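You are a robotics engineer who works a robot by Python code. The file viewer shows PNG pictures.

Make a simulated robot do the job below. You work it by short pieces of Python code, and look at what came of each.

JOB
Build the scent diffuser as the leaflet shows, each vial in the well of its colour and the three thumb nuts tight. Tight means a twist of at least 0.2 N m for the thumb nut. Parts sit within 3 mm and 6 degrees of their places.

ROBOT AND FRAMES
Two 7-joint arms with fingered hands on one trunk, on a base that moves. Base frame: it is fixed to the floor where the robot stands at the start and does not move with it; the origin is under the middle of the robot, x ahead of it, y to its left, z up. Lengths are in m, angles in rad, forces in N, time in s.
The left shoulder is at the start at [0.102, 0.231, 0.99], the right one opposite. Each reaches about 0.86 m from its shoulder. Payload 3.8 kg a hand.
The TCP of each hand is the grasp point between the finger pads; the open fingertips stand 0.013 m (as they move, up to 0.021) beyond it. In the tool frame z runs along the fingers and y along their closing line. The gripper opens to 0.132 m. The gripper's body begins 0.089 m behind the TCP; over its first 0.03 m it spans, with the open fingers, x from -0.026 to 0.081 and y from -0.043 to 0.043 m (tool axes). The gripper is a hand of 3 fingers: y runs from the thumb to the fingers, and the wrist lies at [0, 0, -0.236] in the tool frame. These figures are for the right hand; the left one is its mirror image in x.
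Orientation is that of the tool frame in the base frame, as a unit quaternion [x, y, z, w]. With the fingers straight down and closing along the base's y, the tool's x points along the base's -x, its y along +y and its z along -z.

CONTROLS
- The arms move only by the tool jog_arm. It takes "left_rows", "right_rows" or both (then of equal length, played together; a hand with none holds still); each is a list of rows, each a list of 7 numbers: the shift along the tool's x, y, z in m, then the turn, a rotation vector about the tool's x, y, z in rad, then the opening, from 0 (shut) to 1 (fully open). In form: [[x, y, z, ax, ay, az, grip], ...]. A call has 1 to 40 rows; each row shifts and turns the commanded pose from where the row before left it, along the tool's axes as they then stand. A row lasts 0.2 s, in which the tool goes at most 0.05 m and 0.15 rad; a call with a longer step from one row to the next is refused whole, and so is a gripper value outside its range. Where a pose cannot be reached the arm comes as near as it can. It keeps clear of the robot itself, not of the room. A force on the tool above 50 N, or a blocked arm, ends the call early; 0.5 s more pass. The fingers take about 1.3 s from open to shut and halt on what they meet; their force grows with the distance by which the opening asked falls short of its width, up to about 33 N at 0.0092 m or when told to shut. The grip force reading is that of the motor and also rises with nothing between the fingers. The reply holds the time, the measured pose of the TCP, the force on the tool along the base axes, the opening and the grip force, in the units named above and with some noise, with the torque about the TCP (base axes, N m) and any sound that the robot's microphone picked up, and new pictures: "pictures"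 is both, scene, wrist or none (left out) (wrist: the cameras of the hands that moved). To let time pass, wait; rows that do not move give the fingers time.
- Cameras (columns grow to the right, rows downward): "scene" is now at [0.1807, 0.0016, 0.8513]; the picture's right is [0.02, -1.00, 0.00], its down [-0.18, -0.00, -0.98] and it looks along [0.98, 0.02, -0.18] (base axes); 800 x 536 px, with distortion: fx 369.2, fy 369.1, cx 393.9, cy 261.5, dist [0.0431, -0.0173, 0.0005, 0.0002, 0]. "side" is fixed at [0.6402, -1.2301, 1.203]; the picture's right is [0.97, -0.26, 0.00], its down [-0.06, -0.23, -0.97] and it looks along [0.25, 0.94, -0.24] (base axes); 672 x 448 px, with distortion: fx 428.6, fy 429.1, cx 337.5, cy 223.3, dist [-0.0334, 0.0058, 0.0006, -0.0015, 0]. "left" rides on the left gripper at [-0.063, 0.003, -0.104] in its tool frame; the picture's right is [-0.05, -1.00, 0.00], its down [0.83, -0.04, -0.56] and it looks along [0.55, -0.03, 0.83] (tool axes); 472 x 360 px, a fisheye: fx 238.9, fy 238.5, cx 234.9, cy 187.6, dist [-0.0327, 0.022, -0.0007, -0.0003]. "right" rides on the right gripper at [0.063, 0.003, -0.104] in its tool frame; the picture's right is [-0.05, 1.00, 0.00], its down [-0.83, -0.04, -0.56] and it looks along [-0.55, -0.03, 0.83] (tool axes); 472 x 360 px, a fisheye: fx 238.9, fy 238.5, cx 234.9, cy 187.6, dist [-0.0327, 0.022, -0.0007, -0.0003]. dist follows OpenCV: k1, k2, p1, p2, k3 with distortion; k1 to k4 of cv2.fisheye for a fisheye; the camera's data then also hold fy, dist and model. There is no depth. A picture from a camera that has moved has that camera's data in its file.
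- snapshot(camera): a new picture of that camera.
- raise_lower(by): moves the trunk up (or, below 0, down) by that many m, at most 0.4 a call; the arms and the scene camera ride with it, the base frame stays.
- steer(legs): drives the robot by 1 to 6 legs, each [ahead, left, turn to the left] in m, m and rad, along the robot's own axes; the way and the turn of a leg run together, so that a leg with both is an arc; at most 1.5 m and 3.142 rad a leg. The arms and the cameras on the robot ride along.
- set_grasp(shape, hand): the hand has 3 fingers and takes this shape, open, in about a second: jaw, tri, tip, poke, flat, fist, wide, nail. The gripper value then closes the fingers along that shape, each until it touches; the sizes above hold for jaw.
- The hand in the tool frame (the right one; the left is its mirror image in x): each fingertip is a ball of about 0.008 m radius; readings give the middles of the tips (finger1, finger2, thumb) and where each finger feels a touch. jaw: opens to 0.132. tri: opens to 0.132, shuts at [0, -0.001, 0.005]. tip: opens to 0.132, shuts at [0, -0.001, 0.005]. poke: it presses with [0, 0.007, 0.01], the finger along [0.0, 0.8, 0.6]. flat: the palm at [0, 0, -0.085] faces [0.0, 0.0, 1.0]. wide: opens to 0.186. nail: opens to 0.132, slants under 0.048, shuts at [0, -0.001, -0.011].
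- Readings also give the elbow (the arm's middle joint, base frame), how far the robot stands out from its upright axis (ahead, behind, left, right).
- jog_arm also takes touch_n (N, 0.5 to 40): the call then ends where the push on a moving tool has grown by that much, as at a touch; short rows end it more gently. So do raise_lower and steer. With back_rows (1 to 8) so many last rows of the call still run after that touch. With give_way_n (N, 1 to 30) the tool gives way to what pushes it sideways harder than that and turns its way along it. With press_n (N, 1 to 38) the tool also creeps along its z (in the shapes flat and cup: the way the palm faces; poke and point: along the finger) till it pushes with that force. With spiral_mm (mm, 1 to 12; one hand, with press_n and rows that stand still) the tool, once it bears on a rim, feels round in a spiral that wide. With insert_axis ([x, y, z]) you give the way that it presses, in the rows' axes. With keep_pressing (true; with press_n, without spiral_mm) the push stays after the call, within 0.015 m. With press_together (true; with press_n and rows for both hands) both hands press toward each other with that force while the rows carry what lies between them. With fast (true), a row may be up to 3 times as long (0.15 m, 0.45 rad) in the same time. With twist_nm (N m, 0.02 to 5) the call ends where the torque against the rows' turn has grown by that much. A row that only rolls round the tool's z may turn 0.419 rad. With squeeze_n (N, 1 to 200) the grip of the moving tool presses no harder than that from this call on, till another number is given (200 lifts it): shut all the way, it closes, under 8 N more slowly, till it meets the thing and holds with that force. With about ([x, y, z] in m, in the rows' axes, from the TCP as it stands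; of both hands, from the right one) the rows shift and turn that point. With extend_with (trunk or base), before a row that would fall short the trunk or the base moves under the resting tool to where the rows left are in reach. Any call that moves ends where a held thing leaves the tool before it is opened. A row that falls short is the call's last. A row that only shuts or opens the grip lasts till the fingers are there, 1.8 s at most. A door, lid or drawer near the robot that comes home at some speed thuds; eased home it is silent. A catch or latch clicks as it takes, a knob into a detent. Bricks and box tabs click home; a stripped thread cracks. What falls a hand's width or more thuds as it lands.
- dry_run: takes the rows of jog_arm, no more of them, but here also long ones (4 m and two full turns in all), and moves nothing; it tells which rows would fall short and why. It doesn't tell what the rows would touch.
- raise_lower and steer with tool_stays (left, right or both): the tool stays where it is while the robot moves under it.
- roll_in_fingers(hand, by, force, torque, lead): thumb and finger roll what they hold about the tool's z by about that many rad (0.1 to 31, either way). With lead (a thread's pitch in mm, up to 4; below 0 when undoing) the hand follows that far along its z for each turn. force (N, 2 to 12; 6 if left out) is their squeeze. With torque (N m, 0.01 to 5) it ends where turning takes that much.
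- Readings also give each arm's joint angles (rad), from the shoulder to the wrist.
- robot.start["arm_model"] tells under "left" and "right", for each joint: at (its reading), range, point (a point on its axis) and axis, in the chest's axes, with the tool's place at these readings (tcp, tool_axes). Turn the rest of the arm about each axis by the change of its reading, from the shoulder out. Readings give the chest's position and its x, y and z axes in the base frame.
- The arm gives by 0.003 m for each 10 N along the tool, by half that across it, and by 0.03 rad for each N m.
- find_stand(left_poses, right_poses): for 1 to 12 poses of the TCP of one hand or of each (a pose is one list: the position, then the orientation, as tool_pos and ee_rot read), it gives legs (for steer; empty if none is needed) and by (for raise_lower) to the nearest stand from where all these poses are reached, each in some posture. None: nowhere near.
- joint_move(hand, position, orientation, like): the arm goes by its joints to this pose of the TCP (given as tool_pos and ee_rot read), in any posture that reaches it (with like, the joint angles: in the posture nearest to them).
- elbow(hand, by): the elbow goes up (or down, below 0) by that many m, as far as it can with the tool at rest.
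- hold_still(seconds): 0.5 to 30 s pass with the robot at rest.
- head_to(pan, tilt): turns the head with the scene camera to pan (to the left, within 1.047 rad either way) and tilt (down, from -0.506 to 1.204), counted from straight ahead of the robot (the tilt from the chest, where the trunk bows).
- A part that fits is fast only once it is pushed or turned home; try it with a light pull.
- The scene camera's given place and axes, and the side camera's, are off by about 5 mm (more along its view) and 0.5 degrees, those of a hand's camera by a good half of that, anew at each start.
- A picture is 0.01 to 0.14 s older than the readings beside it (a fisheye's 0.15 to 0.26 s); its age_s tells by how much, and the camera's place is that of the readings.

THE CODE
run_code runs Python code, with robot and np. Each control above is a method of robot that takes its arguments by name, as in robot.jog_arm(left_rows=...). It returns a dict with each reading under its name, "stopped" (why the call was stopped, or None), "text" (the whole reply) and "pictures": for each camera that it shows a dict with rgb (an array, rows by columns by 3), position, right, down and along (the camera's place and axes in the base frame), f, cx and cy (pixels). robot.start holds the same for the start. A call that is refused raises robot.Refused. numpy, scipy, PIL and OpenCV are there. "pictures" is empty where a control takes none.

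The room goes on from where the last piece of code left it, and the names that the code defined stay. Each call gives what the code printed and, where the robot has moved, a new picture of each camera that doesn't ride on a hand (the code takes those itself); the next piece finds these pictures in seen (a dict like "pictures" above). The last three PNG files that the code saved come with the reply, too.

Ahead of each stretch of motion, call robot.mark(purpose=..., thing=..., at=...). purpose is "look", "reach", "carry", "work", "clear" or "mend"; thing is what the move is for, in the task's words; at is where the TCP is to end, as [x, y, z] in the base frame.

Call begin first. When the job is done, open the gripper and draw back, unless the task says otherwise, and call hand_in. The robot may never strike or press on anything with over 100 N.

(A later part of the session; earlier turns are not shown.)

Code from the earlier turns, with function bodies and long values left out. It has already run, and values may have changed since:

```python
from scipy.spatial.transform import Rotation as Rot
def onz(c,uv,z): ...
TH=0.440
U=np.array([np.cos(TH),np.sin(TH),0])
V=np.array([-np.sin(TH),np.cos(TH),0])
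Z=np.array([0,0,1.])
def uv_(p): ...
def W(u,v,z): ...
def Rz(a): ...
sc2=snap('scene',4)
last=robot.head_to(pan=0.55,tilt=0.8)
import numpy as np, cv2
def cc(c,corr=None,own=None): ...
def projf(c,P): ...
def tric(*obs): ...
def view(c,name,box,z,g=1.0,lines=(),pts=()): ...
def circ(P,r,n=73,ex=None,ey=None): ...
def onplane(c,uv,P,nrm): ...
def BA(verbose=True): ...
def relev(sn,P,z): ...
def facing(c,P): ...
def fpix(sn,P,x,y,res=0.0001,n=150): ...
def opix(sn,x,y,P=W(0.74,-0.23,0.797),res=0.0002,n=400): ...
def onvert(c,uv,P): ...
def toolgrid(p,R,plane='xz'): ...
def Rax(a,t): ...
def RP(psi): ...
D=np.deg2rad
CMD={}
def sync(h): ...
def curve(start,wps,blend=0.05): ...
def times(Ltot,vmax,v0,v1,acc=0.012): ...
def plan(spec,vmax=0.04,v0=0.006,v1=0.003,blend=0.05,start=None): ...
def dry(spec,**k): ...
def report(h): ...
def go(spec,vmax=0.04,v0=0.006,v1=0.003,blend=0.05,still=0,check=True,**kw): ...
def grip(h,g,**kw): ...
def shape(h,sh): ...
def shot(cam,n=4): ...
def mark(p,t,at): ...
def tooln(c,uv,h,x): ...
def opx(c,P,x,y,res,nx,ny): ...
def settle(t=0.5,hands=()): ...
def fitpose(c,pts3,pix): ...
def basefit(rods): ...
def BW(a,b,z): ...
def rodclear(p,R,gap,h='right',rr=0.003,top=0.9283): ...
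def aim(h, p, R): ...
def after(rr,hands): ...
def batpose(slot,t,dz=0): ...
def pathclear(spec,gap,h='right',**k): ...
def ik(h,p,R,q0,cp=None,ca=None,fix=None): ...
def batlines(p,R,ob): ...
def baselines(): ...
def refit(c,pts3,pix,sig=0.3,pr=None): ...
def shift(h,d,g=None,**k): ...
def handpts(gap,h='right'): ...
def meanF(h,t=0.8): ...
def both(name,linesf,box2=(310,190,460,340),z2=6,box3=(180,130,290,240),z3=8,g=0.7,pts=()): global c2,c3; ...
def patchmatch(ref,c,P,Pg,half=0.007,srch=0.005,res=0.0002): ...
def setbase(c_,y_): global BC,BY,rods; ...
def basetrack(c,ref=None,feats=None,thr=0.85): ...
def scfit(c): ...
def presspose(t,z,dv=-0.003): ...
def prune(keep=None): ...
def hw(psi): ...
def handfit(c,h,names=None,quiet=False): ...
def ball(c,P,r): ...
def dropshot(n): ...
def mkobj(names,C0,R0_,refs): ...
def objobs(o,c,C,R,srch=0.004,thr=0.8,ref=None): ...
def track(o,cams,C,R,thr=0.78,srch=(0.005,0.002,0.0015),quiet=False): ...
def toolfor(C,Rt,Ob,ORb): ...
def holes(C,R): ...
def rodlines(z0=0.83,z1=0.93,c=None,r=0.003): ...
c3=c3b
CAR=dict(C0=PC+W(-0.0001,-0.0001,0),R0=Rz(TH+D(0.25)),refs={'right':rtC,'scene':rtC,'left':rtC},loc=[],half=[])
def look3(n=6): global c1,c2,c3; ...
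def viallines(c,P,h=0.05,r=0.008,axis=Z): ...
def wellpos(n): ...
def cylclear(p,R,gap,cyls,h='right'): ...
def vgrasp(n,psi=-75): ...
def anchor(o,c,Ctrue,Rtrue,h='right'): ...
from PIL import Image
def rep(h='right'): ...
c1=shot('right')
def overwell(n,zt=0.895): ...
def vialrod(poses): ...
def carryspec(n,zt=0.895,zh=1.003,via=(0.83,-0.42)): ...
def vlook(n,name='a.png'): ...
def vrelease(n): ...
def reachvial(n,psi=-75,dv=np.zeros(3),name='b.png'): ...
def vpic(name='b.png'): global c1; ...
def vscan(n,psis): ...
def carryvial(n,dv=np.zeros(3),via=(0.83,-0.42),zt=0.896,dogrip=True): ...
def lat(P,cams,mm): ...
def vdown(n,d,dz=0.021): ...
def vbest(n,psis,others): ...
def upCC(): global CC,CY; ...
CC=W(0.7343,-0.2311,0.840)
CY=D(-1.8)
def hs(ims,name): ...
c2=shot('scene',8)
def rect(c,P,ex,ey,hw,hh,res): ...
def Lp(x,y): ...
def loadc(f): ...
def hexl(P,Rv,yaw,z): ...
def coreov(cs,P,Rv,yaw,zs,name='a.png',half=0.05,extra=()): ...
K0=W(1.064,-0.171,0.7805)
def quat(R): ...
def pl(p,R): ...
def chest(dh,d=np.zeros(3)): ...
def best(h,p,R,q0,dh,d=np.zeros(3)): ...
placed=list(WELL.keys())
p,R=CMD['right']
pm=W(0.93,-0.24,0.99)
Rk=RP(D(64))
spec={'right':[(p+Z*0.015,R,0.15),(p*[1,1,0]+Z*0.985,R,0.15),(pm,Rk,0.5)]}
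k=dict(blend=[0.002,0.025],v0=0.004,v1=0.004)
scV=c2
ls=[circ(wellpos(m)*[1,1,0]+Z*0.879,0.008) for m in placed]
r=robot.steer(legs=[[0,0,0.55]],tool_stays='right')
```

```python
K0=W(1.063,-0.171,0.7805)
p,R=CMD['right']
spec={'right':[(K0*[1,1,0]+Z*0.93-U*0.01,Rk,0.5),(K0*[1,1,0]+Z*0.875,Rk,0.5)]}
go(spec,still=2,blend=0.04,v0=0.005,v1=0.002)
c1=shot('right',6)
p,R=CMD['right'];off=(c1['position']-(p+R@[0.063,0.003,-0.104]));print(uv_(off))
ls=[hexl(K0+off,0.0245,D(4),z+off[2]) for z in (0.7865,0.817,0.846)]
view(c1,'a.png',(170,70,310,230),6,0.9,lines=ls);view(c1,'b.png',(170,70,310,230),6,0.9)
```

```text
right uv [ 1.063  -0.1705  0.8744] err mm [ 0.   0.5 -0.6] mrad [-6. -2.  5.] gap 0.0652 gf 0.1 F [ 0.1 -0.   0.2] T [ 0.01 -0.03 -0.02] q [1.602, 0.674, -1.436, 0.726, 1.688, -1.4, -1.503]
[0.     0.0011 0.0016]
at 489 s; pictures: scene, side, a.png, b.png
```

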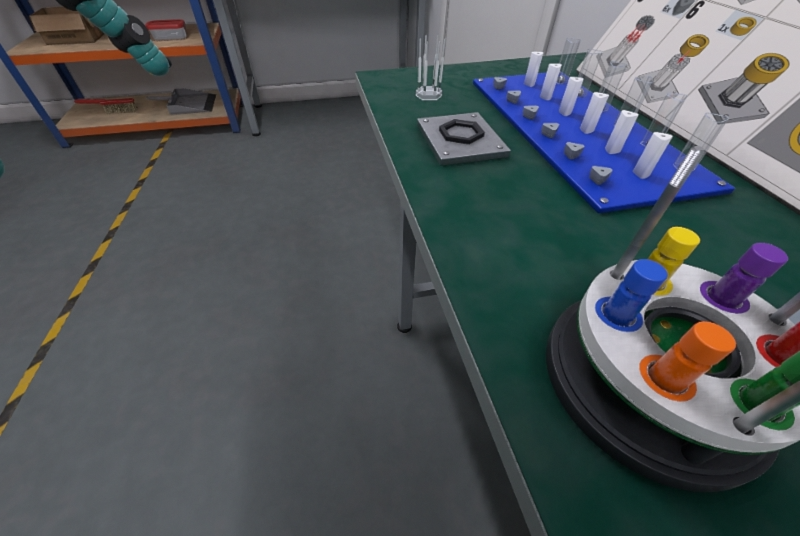

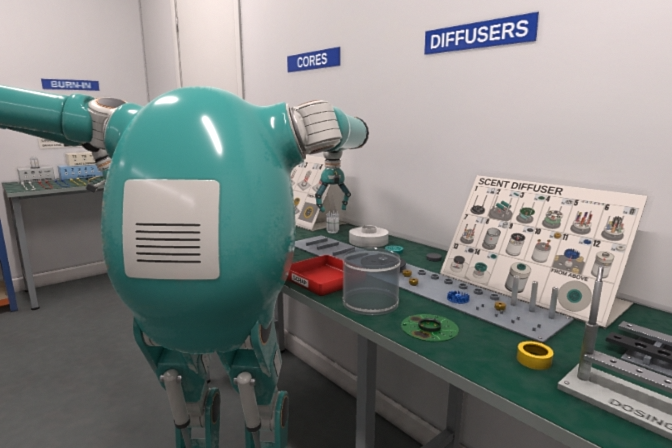

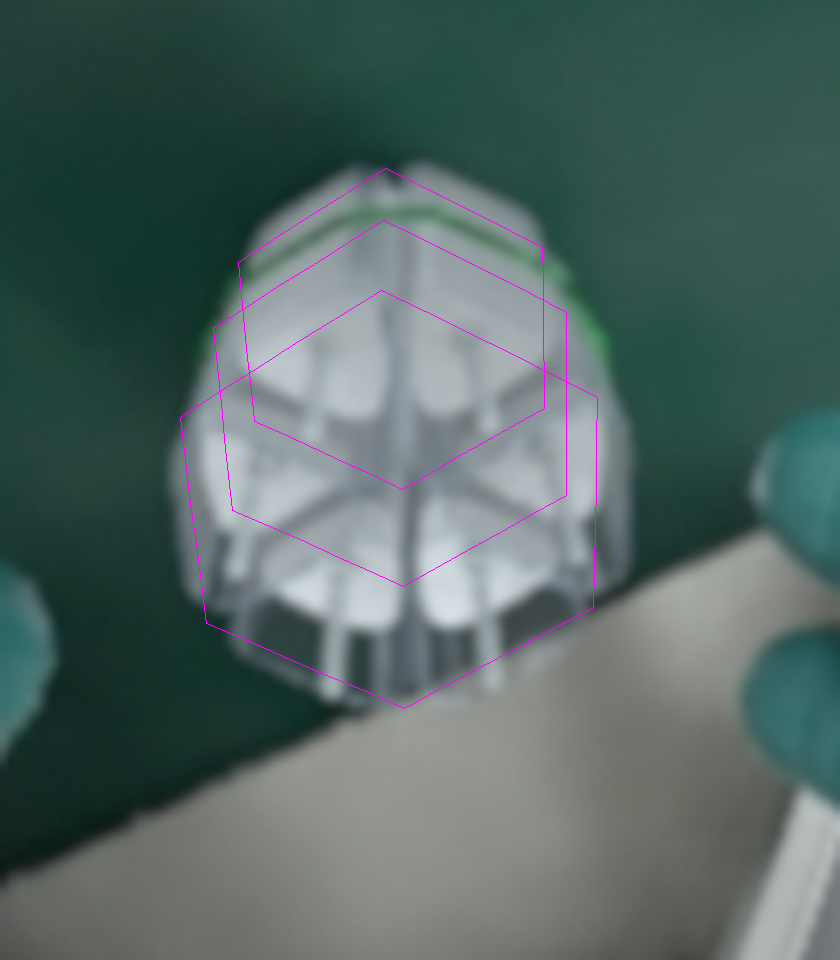

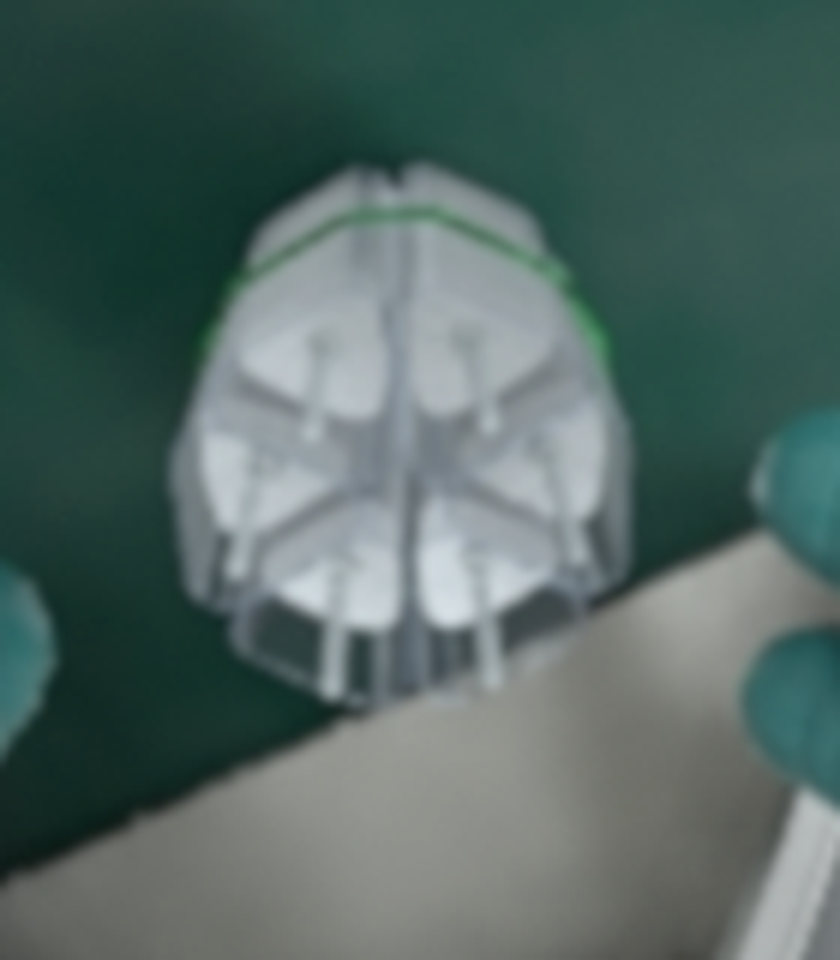

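```python
from scipy.optimize import least_squares
pkz=lambda box,z,pts:np.array([[box[0]+(x+0.5)/z-0.5,box[1]+(y+0.5)/z-0.5] for x,y in pts])
tipsH=pkz((170,70),6,[(313,432),(490,425),(578,560),(492,683),(332,692),(238,573)])
baseH=pkz((170,70),6,[(322,345),(470,340),(545,450),(482,562),(343,566),(262,460)])
for nm,px,z in (('tips',tipsH,0.857),('base',baseH,0.833)):
    Q=np.array([onz(cc(c1),q,z+off[2]) for q in px])-off;m=Q.mean(0);d=uv_(Q-m) if False else np.array([uv_(q-m) for q in Q])
    a=np.degrees(np.arctan2(d[:,1],d[:,0]));print(nm,uv_(m).round(4),np.hypot(d[:,0],d[:,1]).round(4),a.round(1),((a-30+30)%60-30).mean().round(2))
tipsS=pkz((495,60),9,[(362,110),(470,92),(587,122),(597,168),(485,185),(362,160)])
def pts6(c_,r,yaw,z): 
    a=TH+yaw+D(30)+np.arange(6)*np.pi/3;return np.stack([c_[0]+r*np.cos(a),c_[1]+r*np.sin(a),np.full(6,z)],1)
def f(x):
    P=projf(scV,pts6(x[:2],x[2],x[3],x[4]));return np.concatenate([P[np.linalg.norm(P-t,axis=1).argmin()]-t for t in tipsS]+[[(uv_(np.array([x[0],x[1],0]))[0]-1.063)/0.001]])
s=least_squares(f,[K0[0],K0[1],0.014,D(4),0.857],x_scale=[1e-3,1e-3,1e-3,1e-2,1e-3]);print(uv_(np.array([s.x[0],s.x[1],s.x[4]])),s.x[2],np.degrees(s.x[3]),s.fun.round(1))
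```

```text
tips [ 1.062  -0.1701  0.857 ] [0.0167 0.0167 0.0168 0.0163 0.0168 0.0167] [ -86.7 -146.2  153.2   93.7   33.8  -25.8] 3.67
base [ 1.0615 -0.1714  0.833 ] [0.016  0.0156 0.0159 0.0163 0.0158 0.016 ] [ -84.9 -146.   154.2   95.2   34.3  -27.3] 4.26
[ 1.063  -0.1676  0.8574] 0.016552083554144677 4.192076800027132 [-0.2 -0.1 -0.1  0.2 -0.   0.2  0.1  0.2 -0.   0.2  0.3 -0.6  0. ]
at 489 s; pictures: none, as the robot has not moved
```

```python
K0=W(1.0619,-0.1705,0.7805)
pg=K0*[1,1,0]+Z*0.8465-Rk[:,1]*0.0007
go({'right':[(pg,Rk,0.43)]},v0=0.004,v1=0.002)
grip('right',0,squeeze_n=9);settle(0.5,['right']);rep()
c1=shot('right',6);kG=c1
p,R=CMD['right'];off=(c1['position']-(p+R@[0.063,0.003,-0.104]))
view(c1,'a.png',(150,80,330,270),5,0.9,lines=[circ(q+off,0.0007) for q in pts6(K0,0.0165,D(4),0.857)])
```

```text
right uv [ 1.0624 -0.1712  0.8463] err mm [-0.2 -0.4 -0.2] mrad [-6. -2.  5.] gap 0.0553 gf 0.1 F [ 0.5 -0.1 -0.4] T [-0.02 -0.04 -0.03] q [1.56, 0.634, -1.431, 0.674, 1.67, -1.363, -1.524]
  * right_touch : [[0.0089, 0.0238, 0.0049], [-0.0096, 0.022, 0.0051], [0.0002, -0.0222, 0.0037]]
right uv [ 1.0623 -0.1709  0.8464] err mm [-0.3 -0.1 -0.1] mrad [-6. -2.  5.] gap 0.0418 gf 9.1 F [-0.2  1.1 -0.2] T [0.   0.03 0.  ] q [1.56, 0.635, -1.431, 0.675, 1.67, -1.363, -1.524]
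  * right_touch : [[0.0087, 0.0237, 0.0053], [-0.0093, 0.0216, 0.0047], [0.0, -0.0234, 0.0042]]
right uv [ 1.0623 -0.1709  0.8464] err mm [-0.3 -0.1 -0.1] mrad [-6. -2.  5.] gap 0.0415 gf 9.2 F [0.4 0.5 0.5] T [ 0.    0.01 -0.06] q [1.56, 0.634, -1.431, 0.675, 1.67, -1.363, -1.524]
clock: 497.1
right_tool_pos: [1.0339, 0.2978, 0.8464]
right_force: [0.2, 0.6, 0.5]
right_mean force: [0.03, -0.4, 0.26]
right_wrist_torque: [0.0, 0.01, -0.06]
right_finger_gap: 0.0415
right_finger_force: 9.2
right_shape: jaw
right_fingertips: [[0.0123, 0.0284, 0.005], [-0.0126, 0.0281, 0.0046], [0.0004, -0.0284, 0.004]]
right_touch: [[0.0087, 0.0237, 0.0053], [-0.0093, 0.0216, 0.0047], [0.0, -0.0234, 0.0042]]
at 498 s; pictures: scene, side, a.png
```

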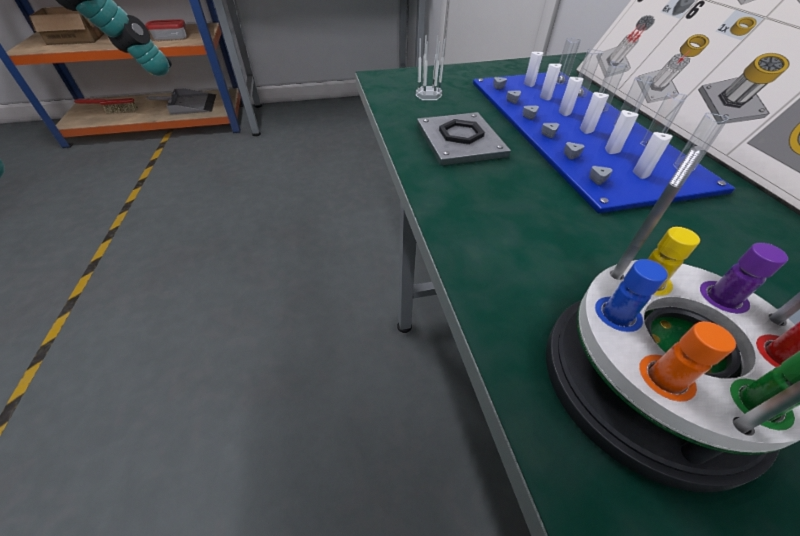

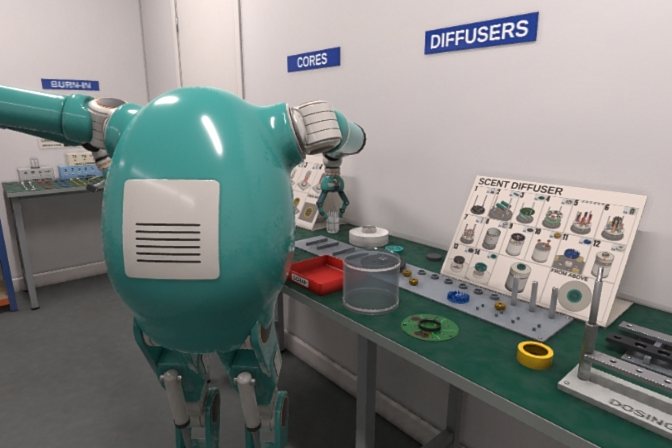

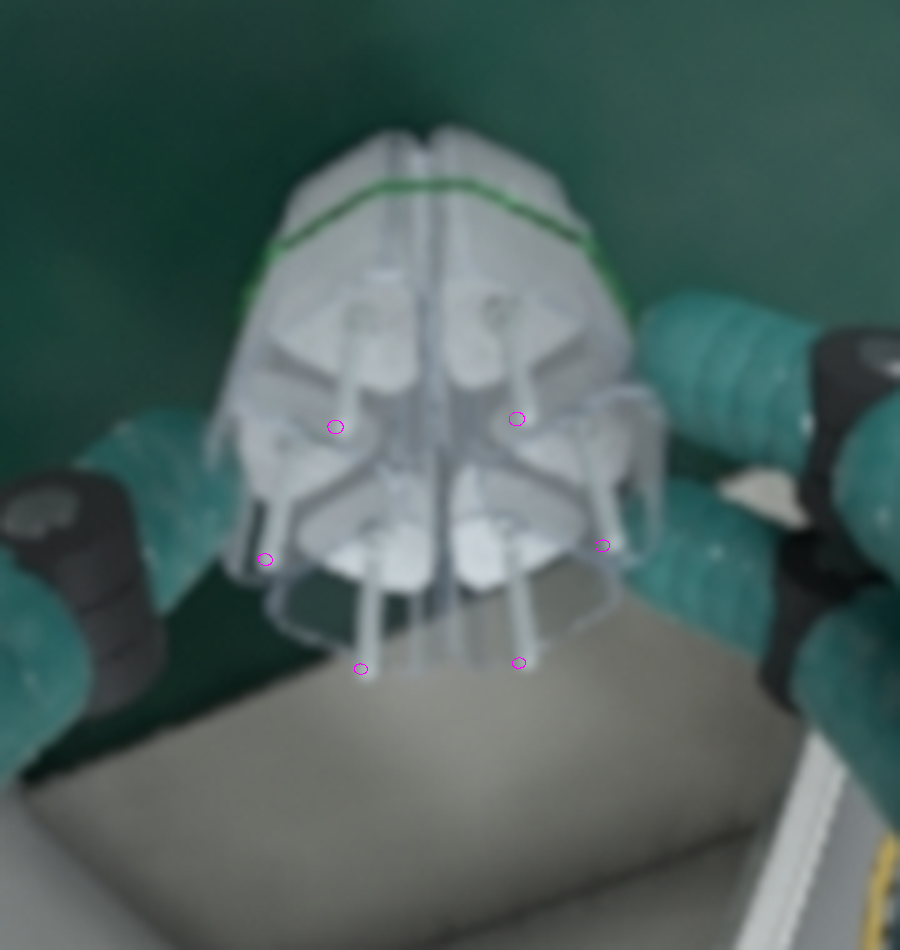

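```python
p,R=CMD['right'];Rc=RP(D(58.2))
pm=W(0.90,-0.22,1.005)
mark('carry','wick core',CC*[1,1,0]+Z*0.896)
go({'right':[(p+Z*0.03,R,0),(p*[1,1,0]+Z*0.93-U*0.01,R,0),(pm,Rc,0)]},blend=[0.004,0.04],v0=0.003,v1=0.004)
r=robot.steer(legs=[[0,0,-0.545]],tool_stays='right')
after(r,['right','left']);rep();print(r['robot x, y, heading'])
look3()
view(c1,'a.png',(150,80,330,270),5,0.9)
print(uv_(track(CAR,[c2],CC,Rz(TH+CY),quiet=True)[0]))
```

```text
* right_touch : [[0.0084, 0.0248, 0.0051], [-0.0094, 0.0222, 0.0053], [0.0001, -0.0219, 0.0038]]
right uv [ 0.9001 -0.2196  1.0048] err mm [ 0.1  0.4 -0.2] mrad [-9. -5.  2.] gap 0.0414 gf 9.3 F [-0.1 -0.3 -0.8] T [ 0.01 -0.02 -0.03] q [1.782, 1.005, -1.368, 1.67, 1.759, -1.541, -0.728]
  * right_touch : [[0.0085, 0.024, 0.0055], [-0.0091, 0.0221, 0.0053], [-0.0002, -0.023, 0.0038]]
right uv [ 0.8987 -0.2157  1.0045] err mm [-1.3  4.3 -0.5] mrad [-2. -1.  7.] gap 0.0414 gf 8.8 F [-0.3  0.  -0.4] T [ 0.    0.01 -0.01] q [1.963, 0.187, -1.353, 0.908, 1.744, -1.585, -1.19]
left uv [ 0.6235 -0.0813  0.9271] err mm [-3.7  2.4 -0.1] mrad [-0.  1. 10.] gap 0.1319 gf 0.0 F [0.1 0.3 0.8] T [-0.    0.02  0.03] q [2.026, 2.161, -2.182, 2.445, -1.401, 0.909, 0.89]
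clock: 506.2
right_tool_pos: [0.905, 0.1877, 1.0045]
right_force: [-0.3, -0.1, -0.4]
right_wrist_torque: [0.0, 0.01, -0.01]
right_finger_gap: 0.0414
right_finger_force: 8.8
right_shape: jaw
right_fingertips: [[0.0123, 0.0284, 0.005], [-0.0126, 0.0281, 0.0046], [0.0004, -0.0284, 0.004]]
right_touch: [[0.0085, 0.024, 0.0055], [-0.0091, 0.0221, 0.0053], [-0.0002, -0.023, 0.0038]]
[0.6061, -0.2336, 0.714]
[ 0.7343 -0.2311  0.84  ]
at 509 s; pictures: scene, side, a.png
```

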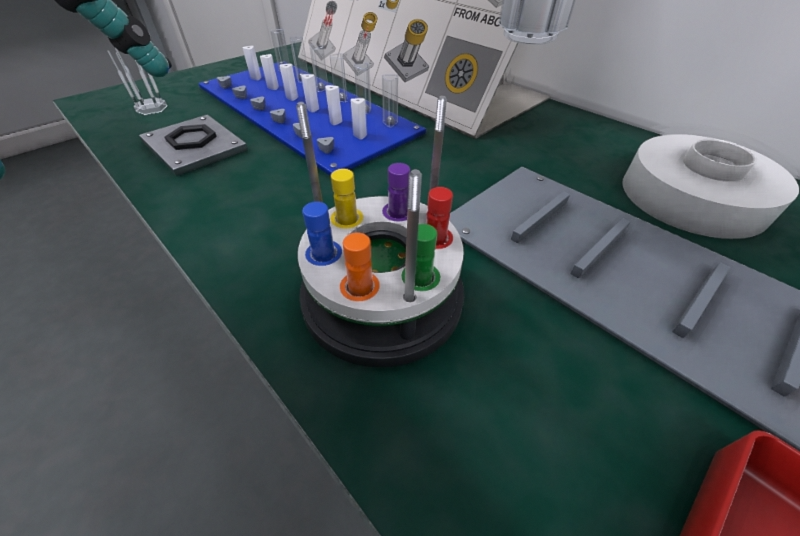

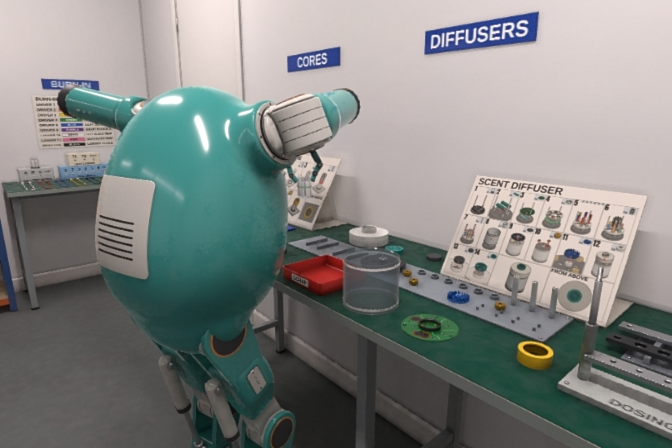

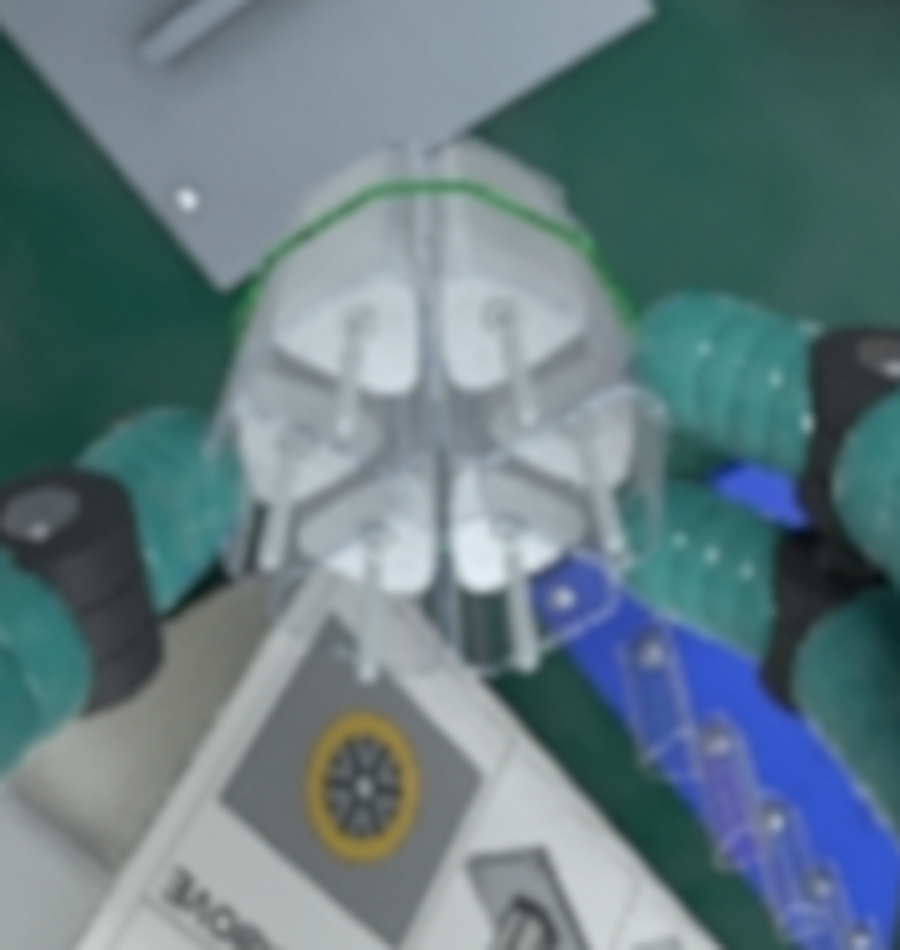

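```python
sync('right');sync('left');print(uv_(CMD['right'][0]))
KO=np.array([-0.0003,0.0014,0.0005])
def corelines(p,R,Ko=None):
    Ko=KO if Ko is None else Ko
    t=p+R@Ko;yaw=np.arctan2(R[1,1],R[0,1])-TH-D(150)
    return [circ(q,0.0007) for q in pts6(t,0.0165,yaw,t[2]+0.011)]+[circ(t-Z*0.0655,0.0195),hexl(t,0.0265,yaw,t[2]-0.029),hexl(t,0.0265,yaw,t[2]-0.0595)]
pw=CC*[1,1,0]+Z*0.914-Rc@KO*[1,1,0]
spec={'right':[(pw*[1,1,0]+Z*1.018,Rc,0),(pw,Rc,0)]}
k=dict(blend=0.018,v0=0.004,v1=0.002,vmax=0.03)
print(pathclear(spec,0.042,**k))
_,poses=plan(spec,**k)
for p_,R_,g_ in poses['right']: print(uv_(p_).round(3),end=' ')
print(dry(spec,**k))
```

```text
[ 0.8987 -0.2157  1.0045]
(12, np.float64(9.5), array([98., 92., 79., 69., 69., 74., 76., 61., 34., 15., 11., 10.]))
[ 0.899 -0.216  1.004] [ 0.889 -0.217  1.005] [ 0.867 -0.219  1.007] [ 0.838 -0.222  1.01 ] [ 0.808 -0.225  1.012] [ 0.778 -0.228  1.014] [ 0.749 -0.231  1.017] [ 0.735 -0.232  1.001] [ 0.735 -0.232  0.971] [ 0.735 -0.232  0.942] [ 0.735 -0.232  0.922] [ 0.735 -0.232  0.914] (11, 'every row is in reach')
at 514 s; pictures: scene, side
```

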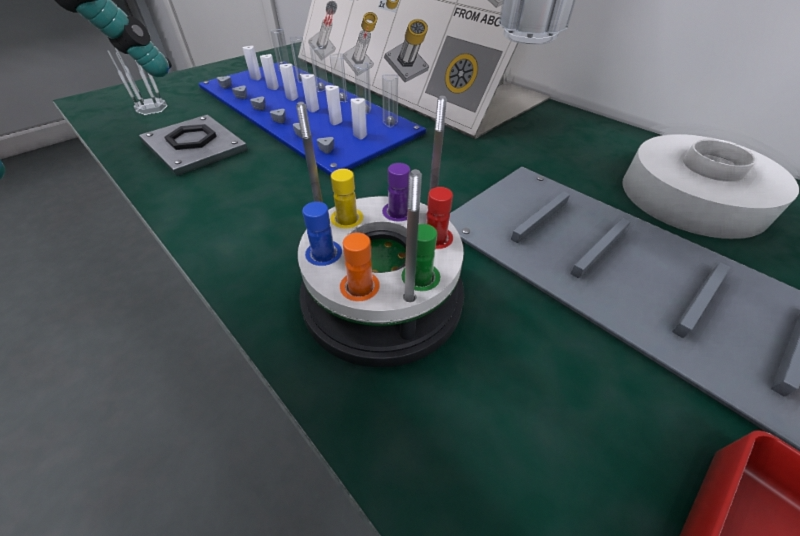

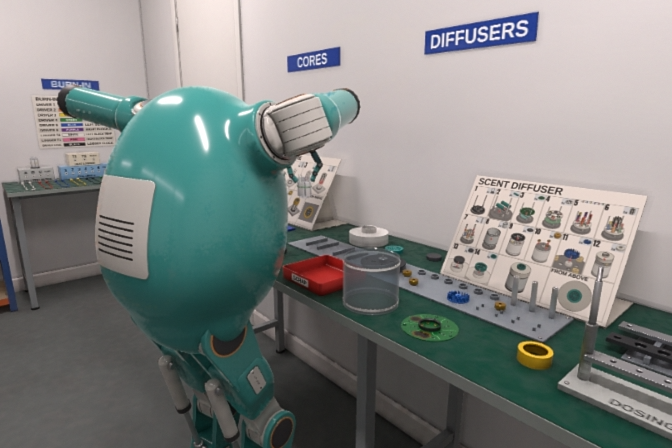

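```python
pw=CC*[1,1,0]+Z*0.93-Rc@KO*[1,1,0]
spec={'right':[(pw*[1,1,0]+Z*1.018,Rc,0),(pw,Rc,0)]}
go(spec,still=2,**k)
def klook(name='a.png',Ko=None):
    look3();p,R=CMD['right'];ls=corelines(p,R,Ko)+[circ(CC,0.026)]
    m=p-Z*0.035
    x2,y2=projf(c2,m).ravel();x3,y3=projf(c3,m).ravel()
    hs([view(c2,None,(int(x2-55),int(y2-80),int(x2+55),int(y2+80)),6,0.9,lines=ls),view(c3,None,(int(x3-40),int(y3-53),int(x3+40),int(y3+53)),9,0.9,lines=ls)],name)
klook()
view(c1,'b.png',(130,40,350,270),4,0.9)
Image.fromarray(np.asarray(c3['rgb']).astype(np.uint8)).save('c.png')
```

```text
* right_touch : [[0.0092, 0.0233, 0.0041], [-0.0089, 0.0221, 0.0048], [-0.0003, -0.0234, 0.0041]]
right uv [ 0.7334 -0.2339  0.9317] err mm [-1.9 -1.8  1.7] mrad [-1.  2. -1.] gap 0.041 gf 9.3 F [ 0.3  0.4 -0.1] T [ 0.01  0.   -0.01] q [1.883, 0.199, -1.412, 1.543, 1.651, -1.428, -0.592]
at 524 s; pictures: scene, side, a.png, b.png, c.png
```

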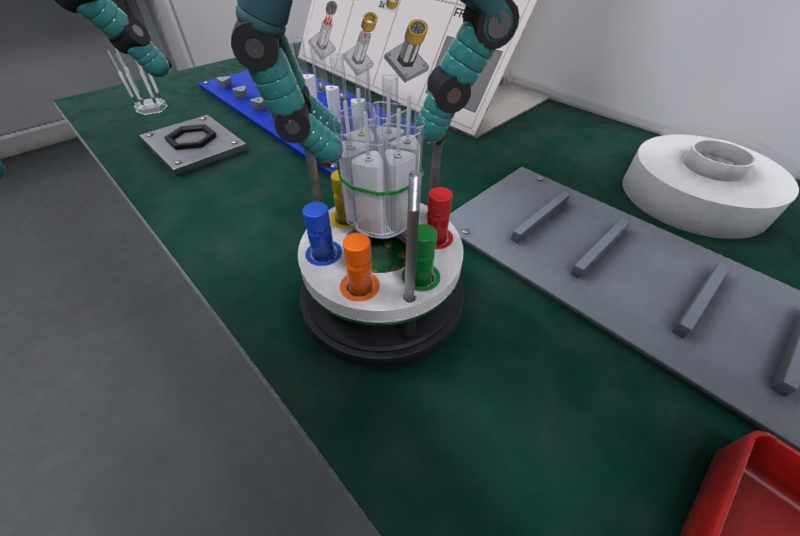

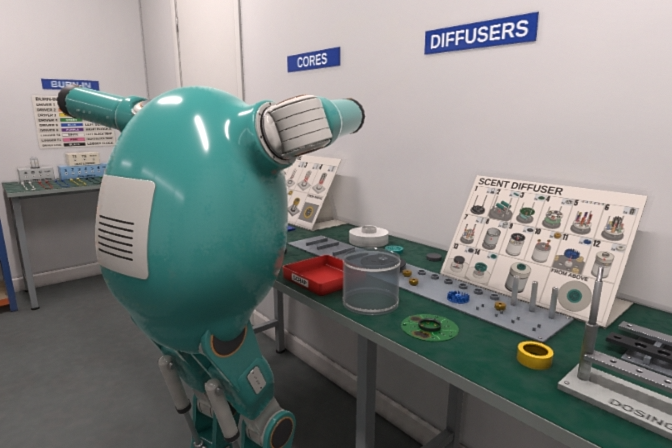

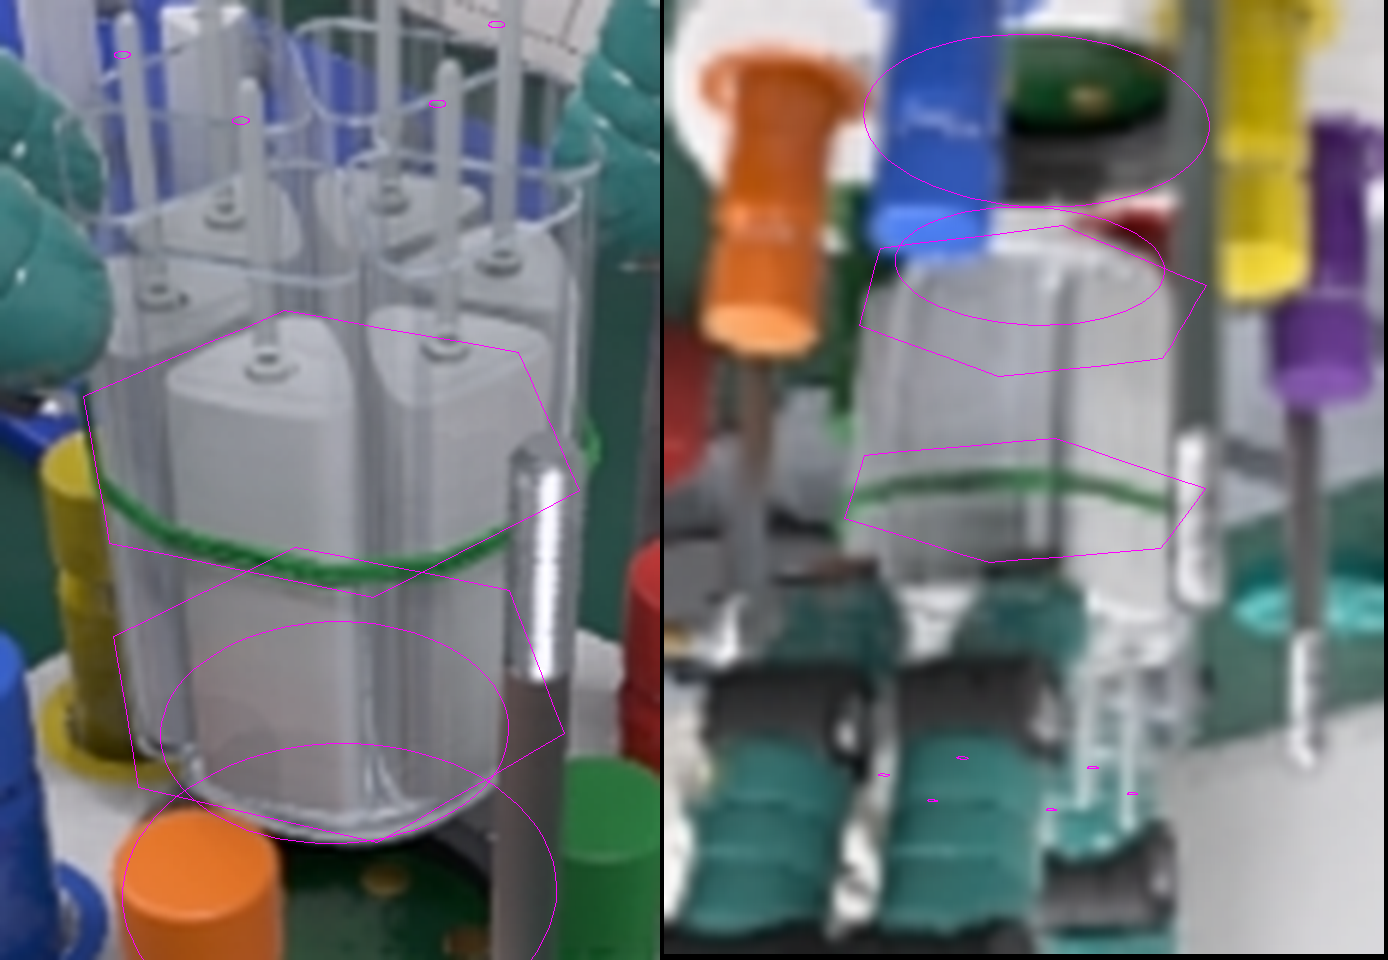

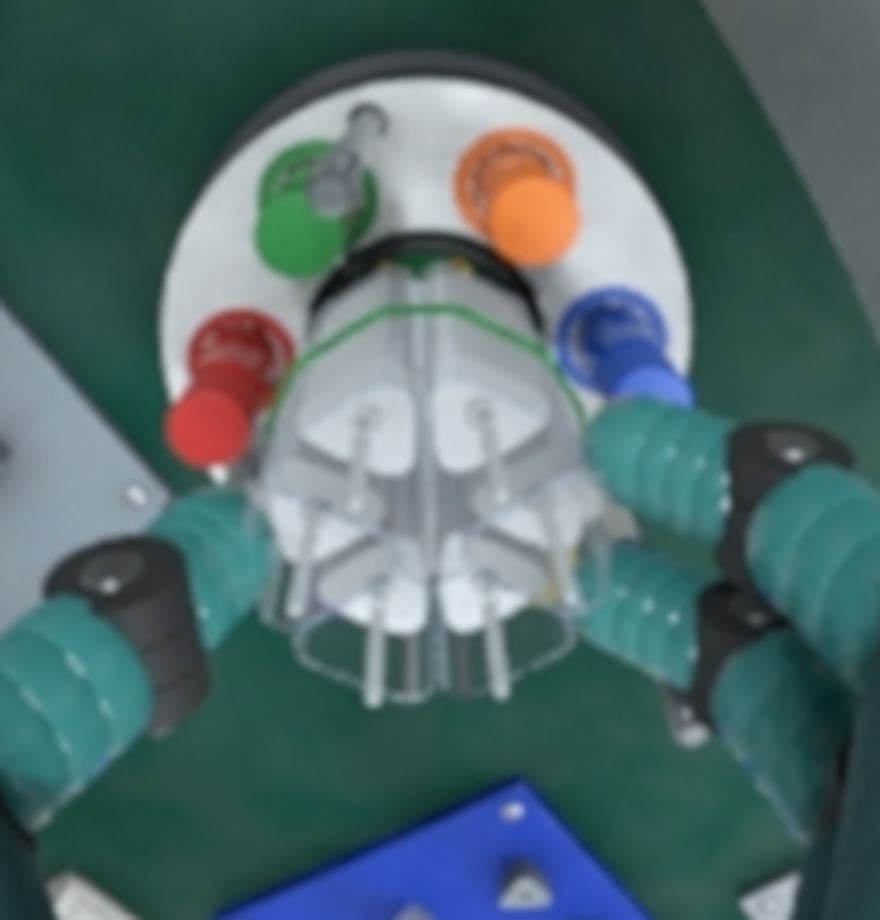

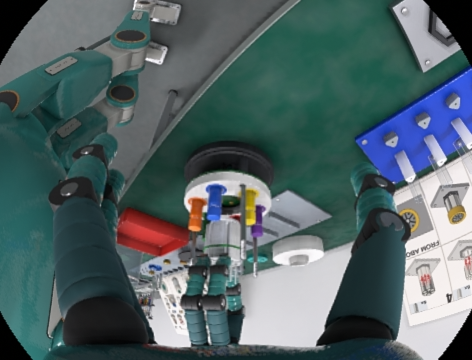

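```python
c2=shot('scene',10)
view(c2,'a.png',(335,88,430,180),11,1.0)
view(c3,'b.png',(205,215,255,285),14,1.3)
```

```text
at 530 s; pictures: a.png, b.png
```

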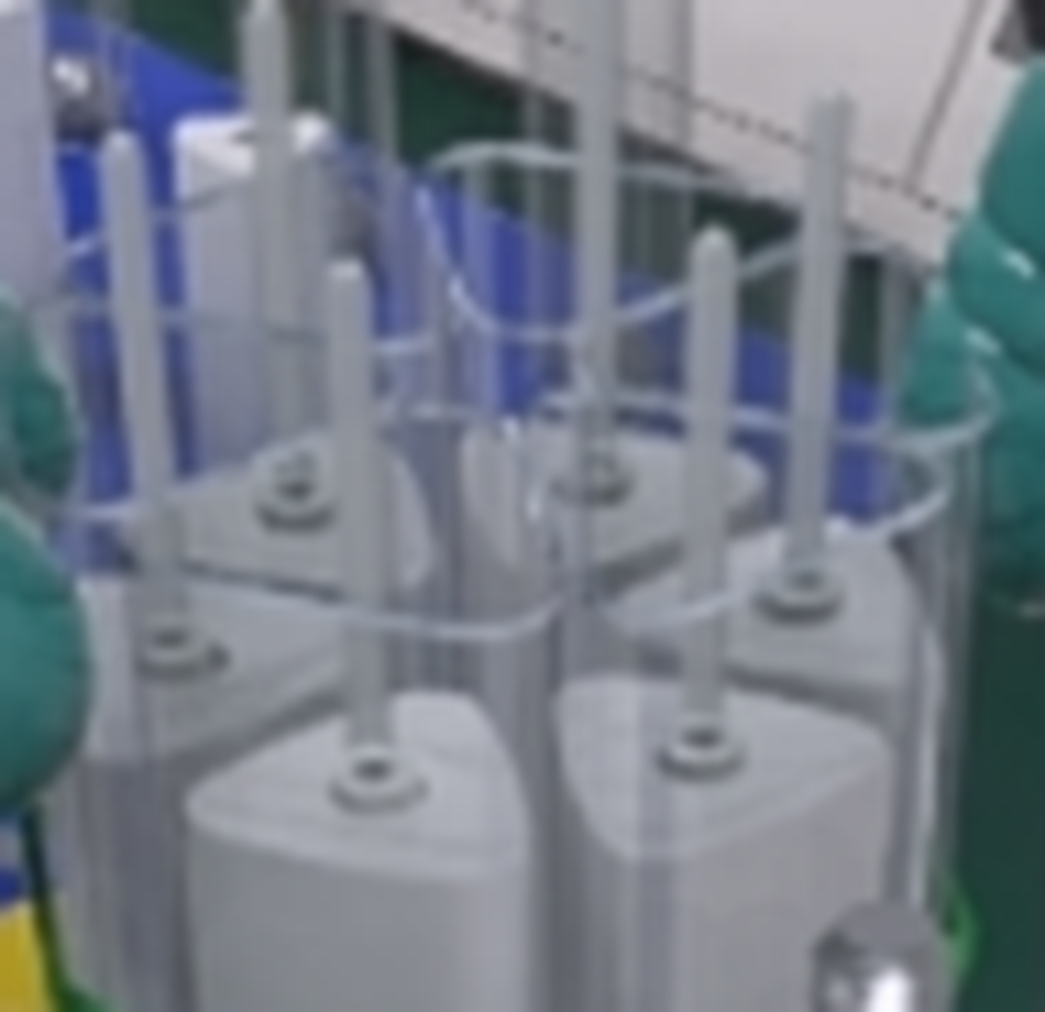

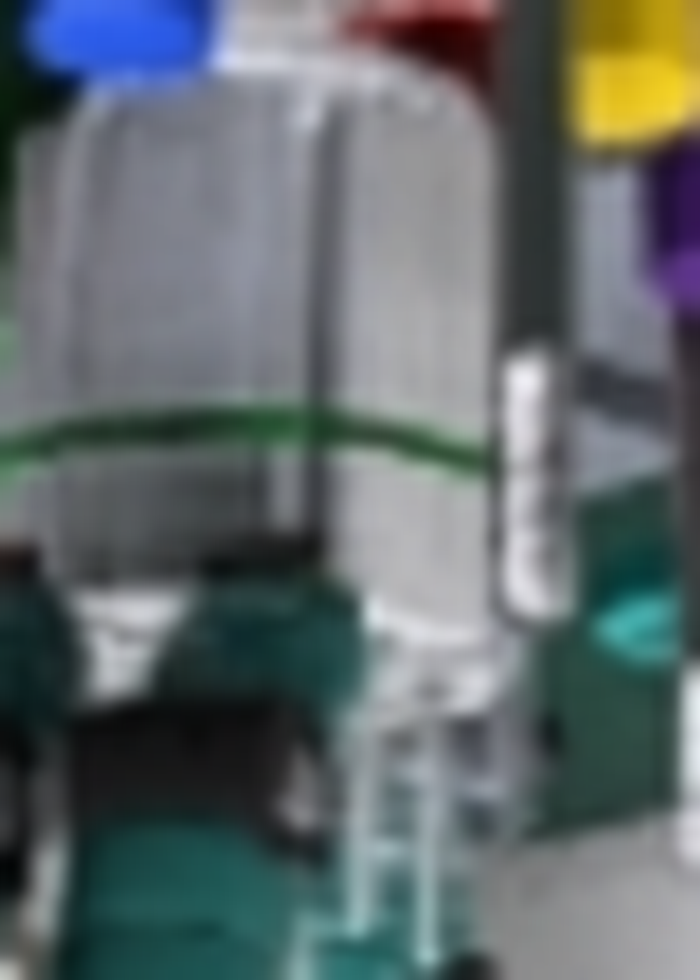

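```python
tS={150:(121,135),210:(346,262),270:(714,230),330:(833,92),90:(263,-3)}
eS={150:(180,655),210:(377,787),270:(701,752),330:(800,597),30:(592,480),90:(296,503)}
tL={90:(358,938),30:(428,962)}
def kpts(x,angs,dz):
    Rr=Rot.from_rotvec([x[3],x[4],0]).as_matrix()@Rz(TH+x[5]);a=np.radians(list(angs))
    return x[:3]+np.stack([x[6]*np.cos(a),x[6]*np.sin(a),np.full(len(a),-dz)],1)@Rr.T
def f(x):
    return np.concatenate([(projf(c2,kpts(x,tS,0))-pkz((335,88),11,tS.values())).ravel()/0.3,(projf(c2,kpts(x,eS,x[7]))-pkz((335,88),11,eS.values())).ravel()/0.25,(projf(c3,kpts(x,tL,0))-pkz((205,215),14,tL.values())).ravel()/0.6,[(x[6]-0.0165)/0.0002,x[3]/0.02,x[4]/0.02]])
s=least_squares(f,list(CC*[1,1,0]+Z*0.944)+[0,0,D(-1.8),0.0165,0.03],x_scale=[1e-3]*3+[1e-2]*3+[1e-3]*2);x=s.x
ax_=Rot.from_rotvec([x[3],x[4],0]).apply(Z);foot=x[:3]-ax_*0.0765
print('tips',uv_(x[:3]),'tilt',np.degrees(uv_(ax_)[:2]).round(2),'yaw',np.degrees(x[5]).round(2),x[6:],'foot',uv_(foot),'d',(uv_(foot-CC)*1000).round(1));print(s.fun.round(1))
ls=[circ(foot,0.0195),circ(foot+Z*0.006,0.025),circ(CC,0.026)]
m=foot;x2,y2=projf(c2,m).ravel();x3,y3=projf(c3,m).ravel()
hs([view(c2,None,(int(x2-50),int(y2-40),int(x2+50),int(y2+50)),8,0.9,lines=ls),view(c3,None,(int(x3-30),int(y3-28),int(x3+30),int(y3+28)),12,1.1,lines=ls)],'a.png')
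```

```text
tips [ 0.7348 -0.2338  0.9436] tilt [-0.08 -0.91] yaw -1.48 [0.0161 0.0255] foot [ 0.7349 -0.2326  0.8671] d [ 0.6 -1.5 27.1]
[ 2.1  0.4  1.1 -0.4  0.2  0.6 -2.9 -2.   0.5  0.9 -2.9 -0.5 -1.1 -0.1  0.9  1.1  1.  -0.2  1.7 -0.5 -0.5  0.6  0.7 -0.8 -0.3  0.5 -1.8  0.7  0.3]
at 530 s; pictures: a.png
```

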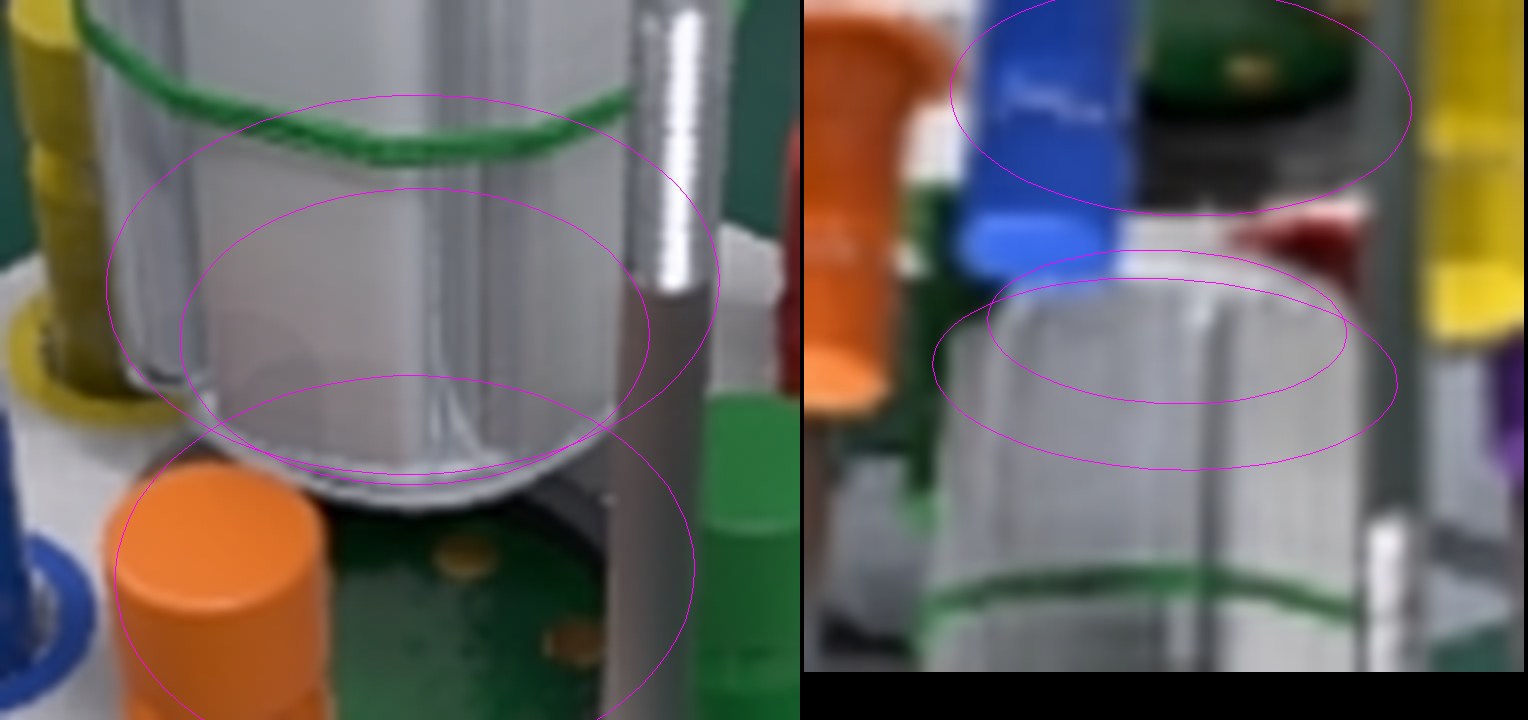

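```python
p,R=CMD['right'];d=U*(-0.0005)+V*0.0013
go({'right':[(p+d-Z*0.008,R,0),(p+d-Z*0.0365,R,0)]},vmax=0.003,v0=0.002,v1=0.0012,blend=0.002,touch_n=2.5)
print(last['stopped']);settle(0.5,['right']);rep()
klook(Ko=KO-[0,0,0.003])
```

```text
* right_touch : [[0.009, 0.0228, 0.0049], [-0.0092, 0.0215, 0.005], [0.0002, -0.0228, 0.0042]]
right uv [ 0.7355 -0.2311  0.8939] err mm [ 0.7 -0.3  0.4] mrad [-1.  2. -1.] gap 0.0409 gf 9.4 F [-0.5  0.9 -0.9] T [-0.01 -0.    0.02] q [1.84, 0.173, -1.475, 1.518, 1.607, -1.368, -0.597]
None
  * right_touch : [[0.0089, 0.0246, 0.0051], [-0.009, 0.0216, 0.0052], [0.0005, -0.0238, 0.0042]]
right uv [ 0.7353 -0.231   0.8939] err mm [ 0.5 -0.2  0.4] mrad [-1.  2. -1.] gap 0.041 gf 8.6 F [ 0.  -0.4 -0.5] T [ 0.03 -0.04 -0.02] q [1.84, 0.173, -1.475, 1.52, 1.609, -1.368, -0.597]
clock: 538.2
right_tool_pos: [0.7637, 0.1042, 0.8939]
right_force: [0.2, -0.4, -0.5]
right_mean force: [-0.24, 0.22, -0.38]
right_wrist_torque: [0.04, -0.02, -0.02]
right_finger_gap: 0.041
right_finger_force: 8.6
right_shape: jaw
right_fingertips: [[0.0123, 0.0284, 0.005], [-0.0116, 0.0285, 0.0048], [-0.0001, -0.0282, 0.0038]]
right_touch: [[0.0089, 0.0246, 0.0051], [-0.009, 0.0216, 0.0052], [0.0005, -0.0238, 0.0042]]
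at 541 s; pictures: scene, side, a.png
```

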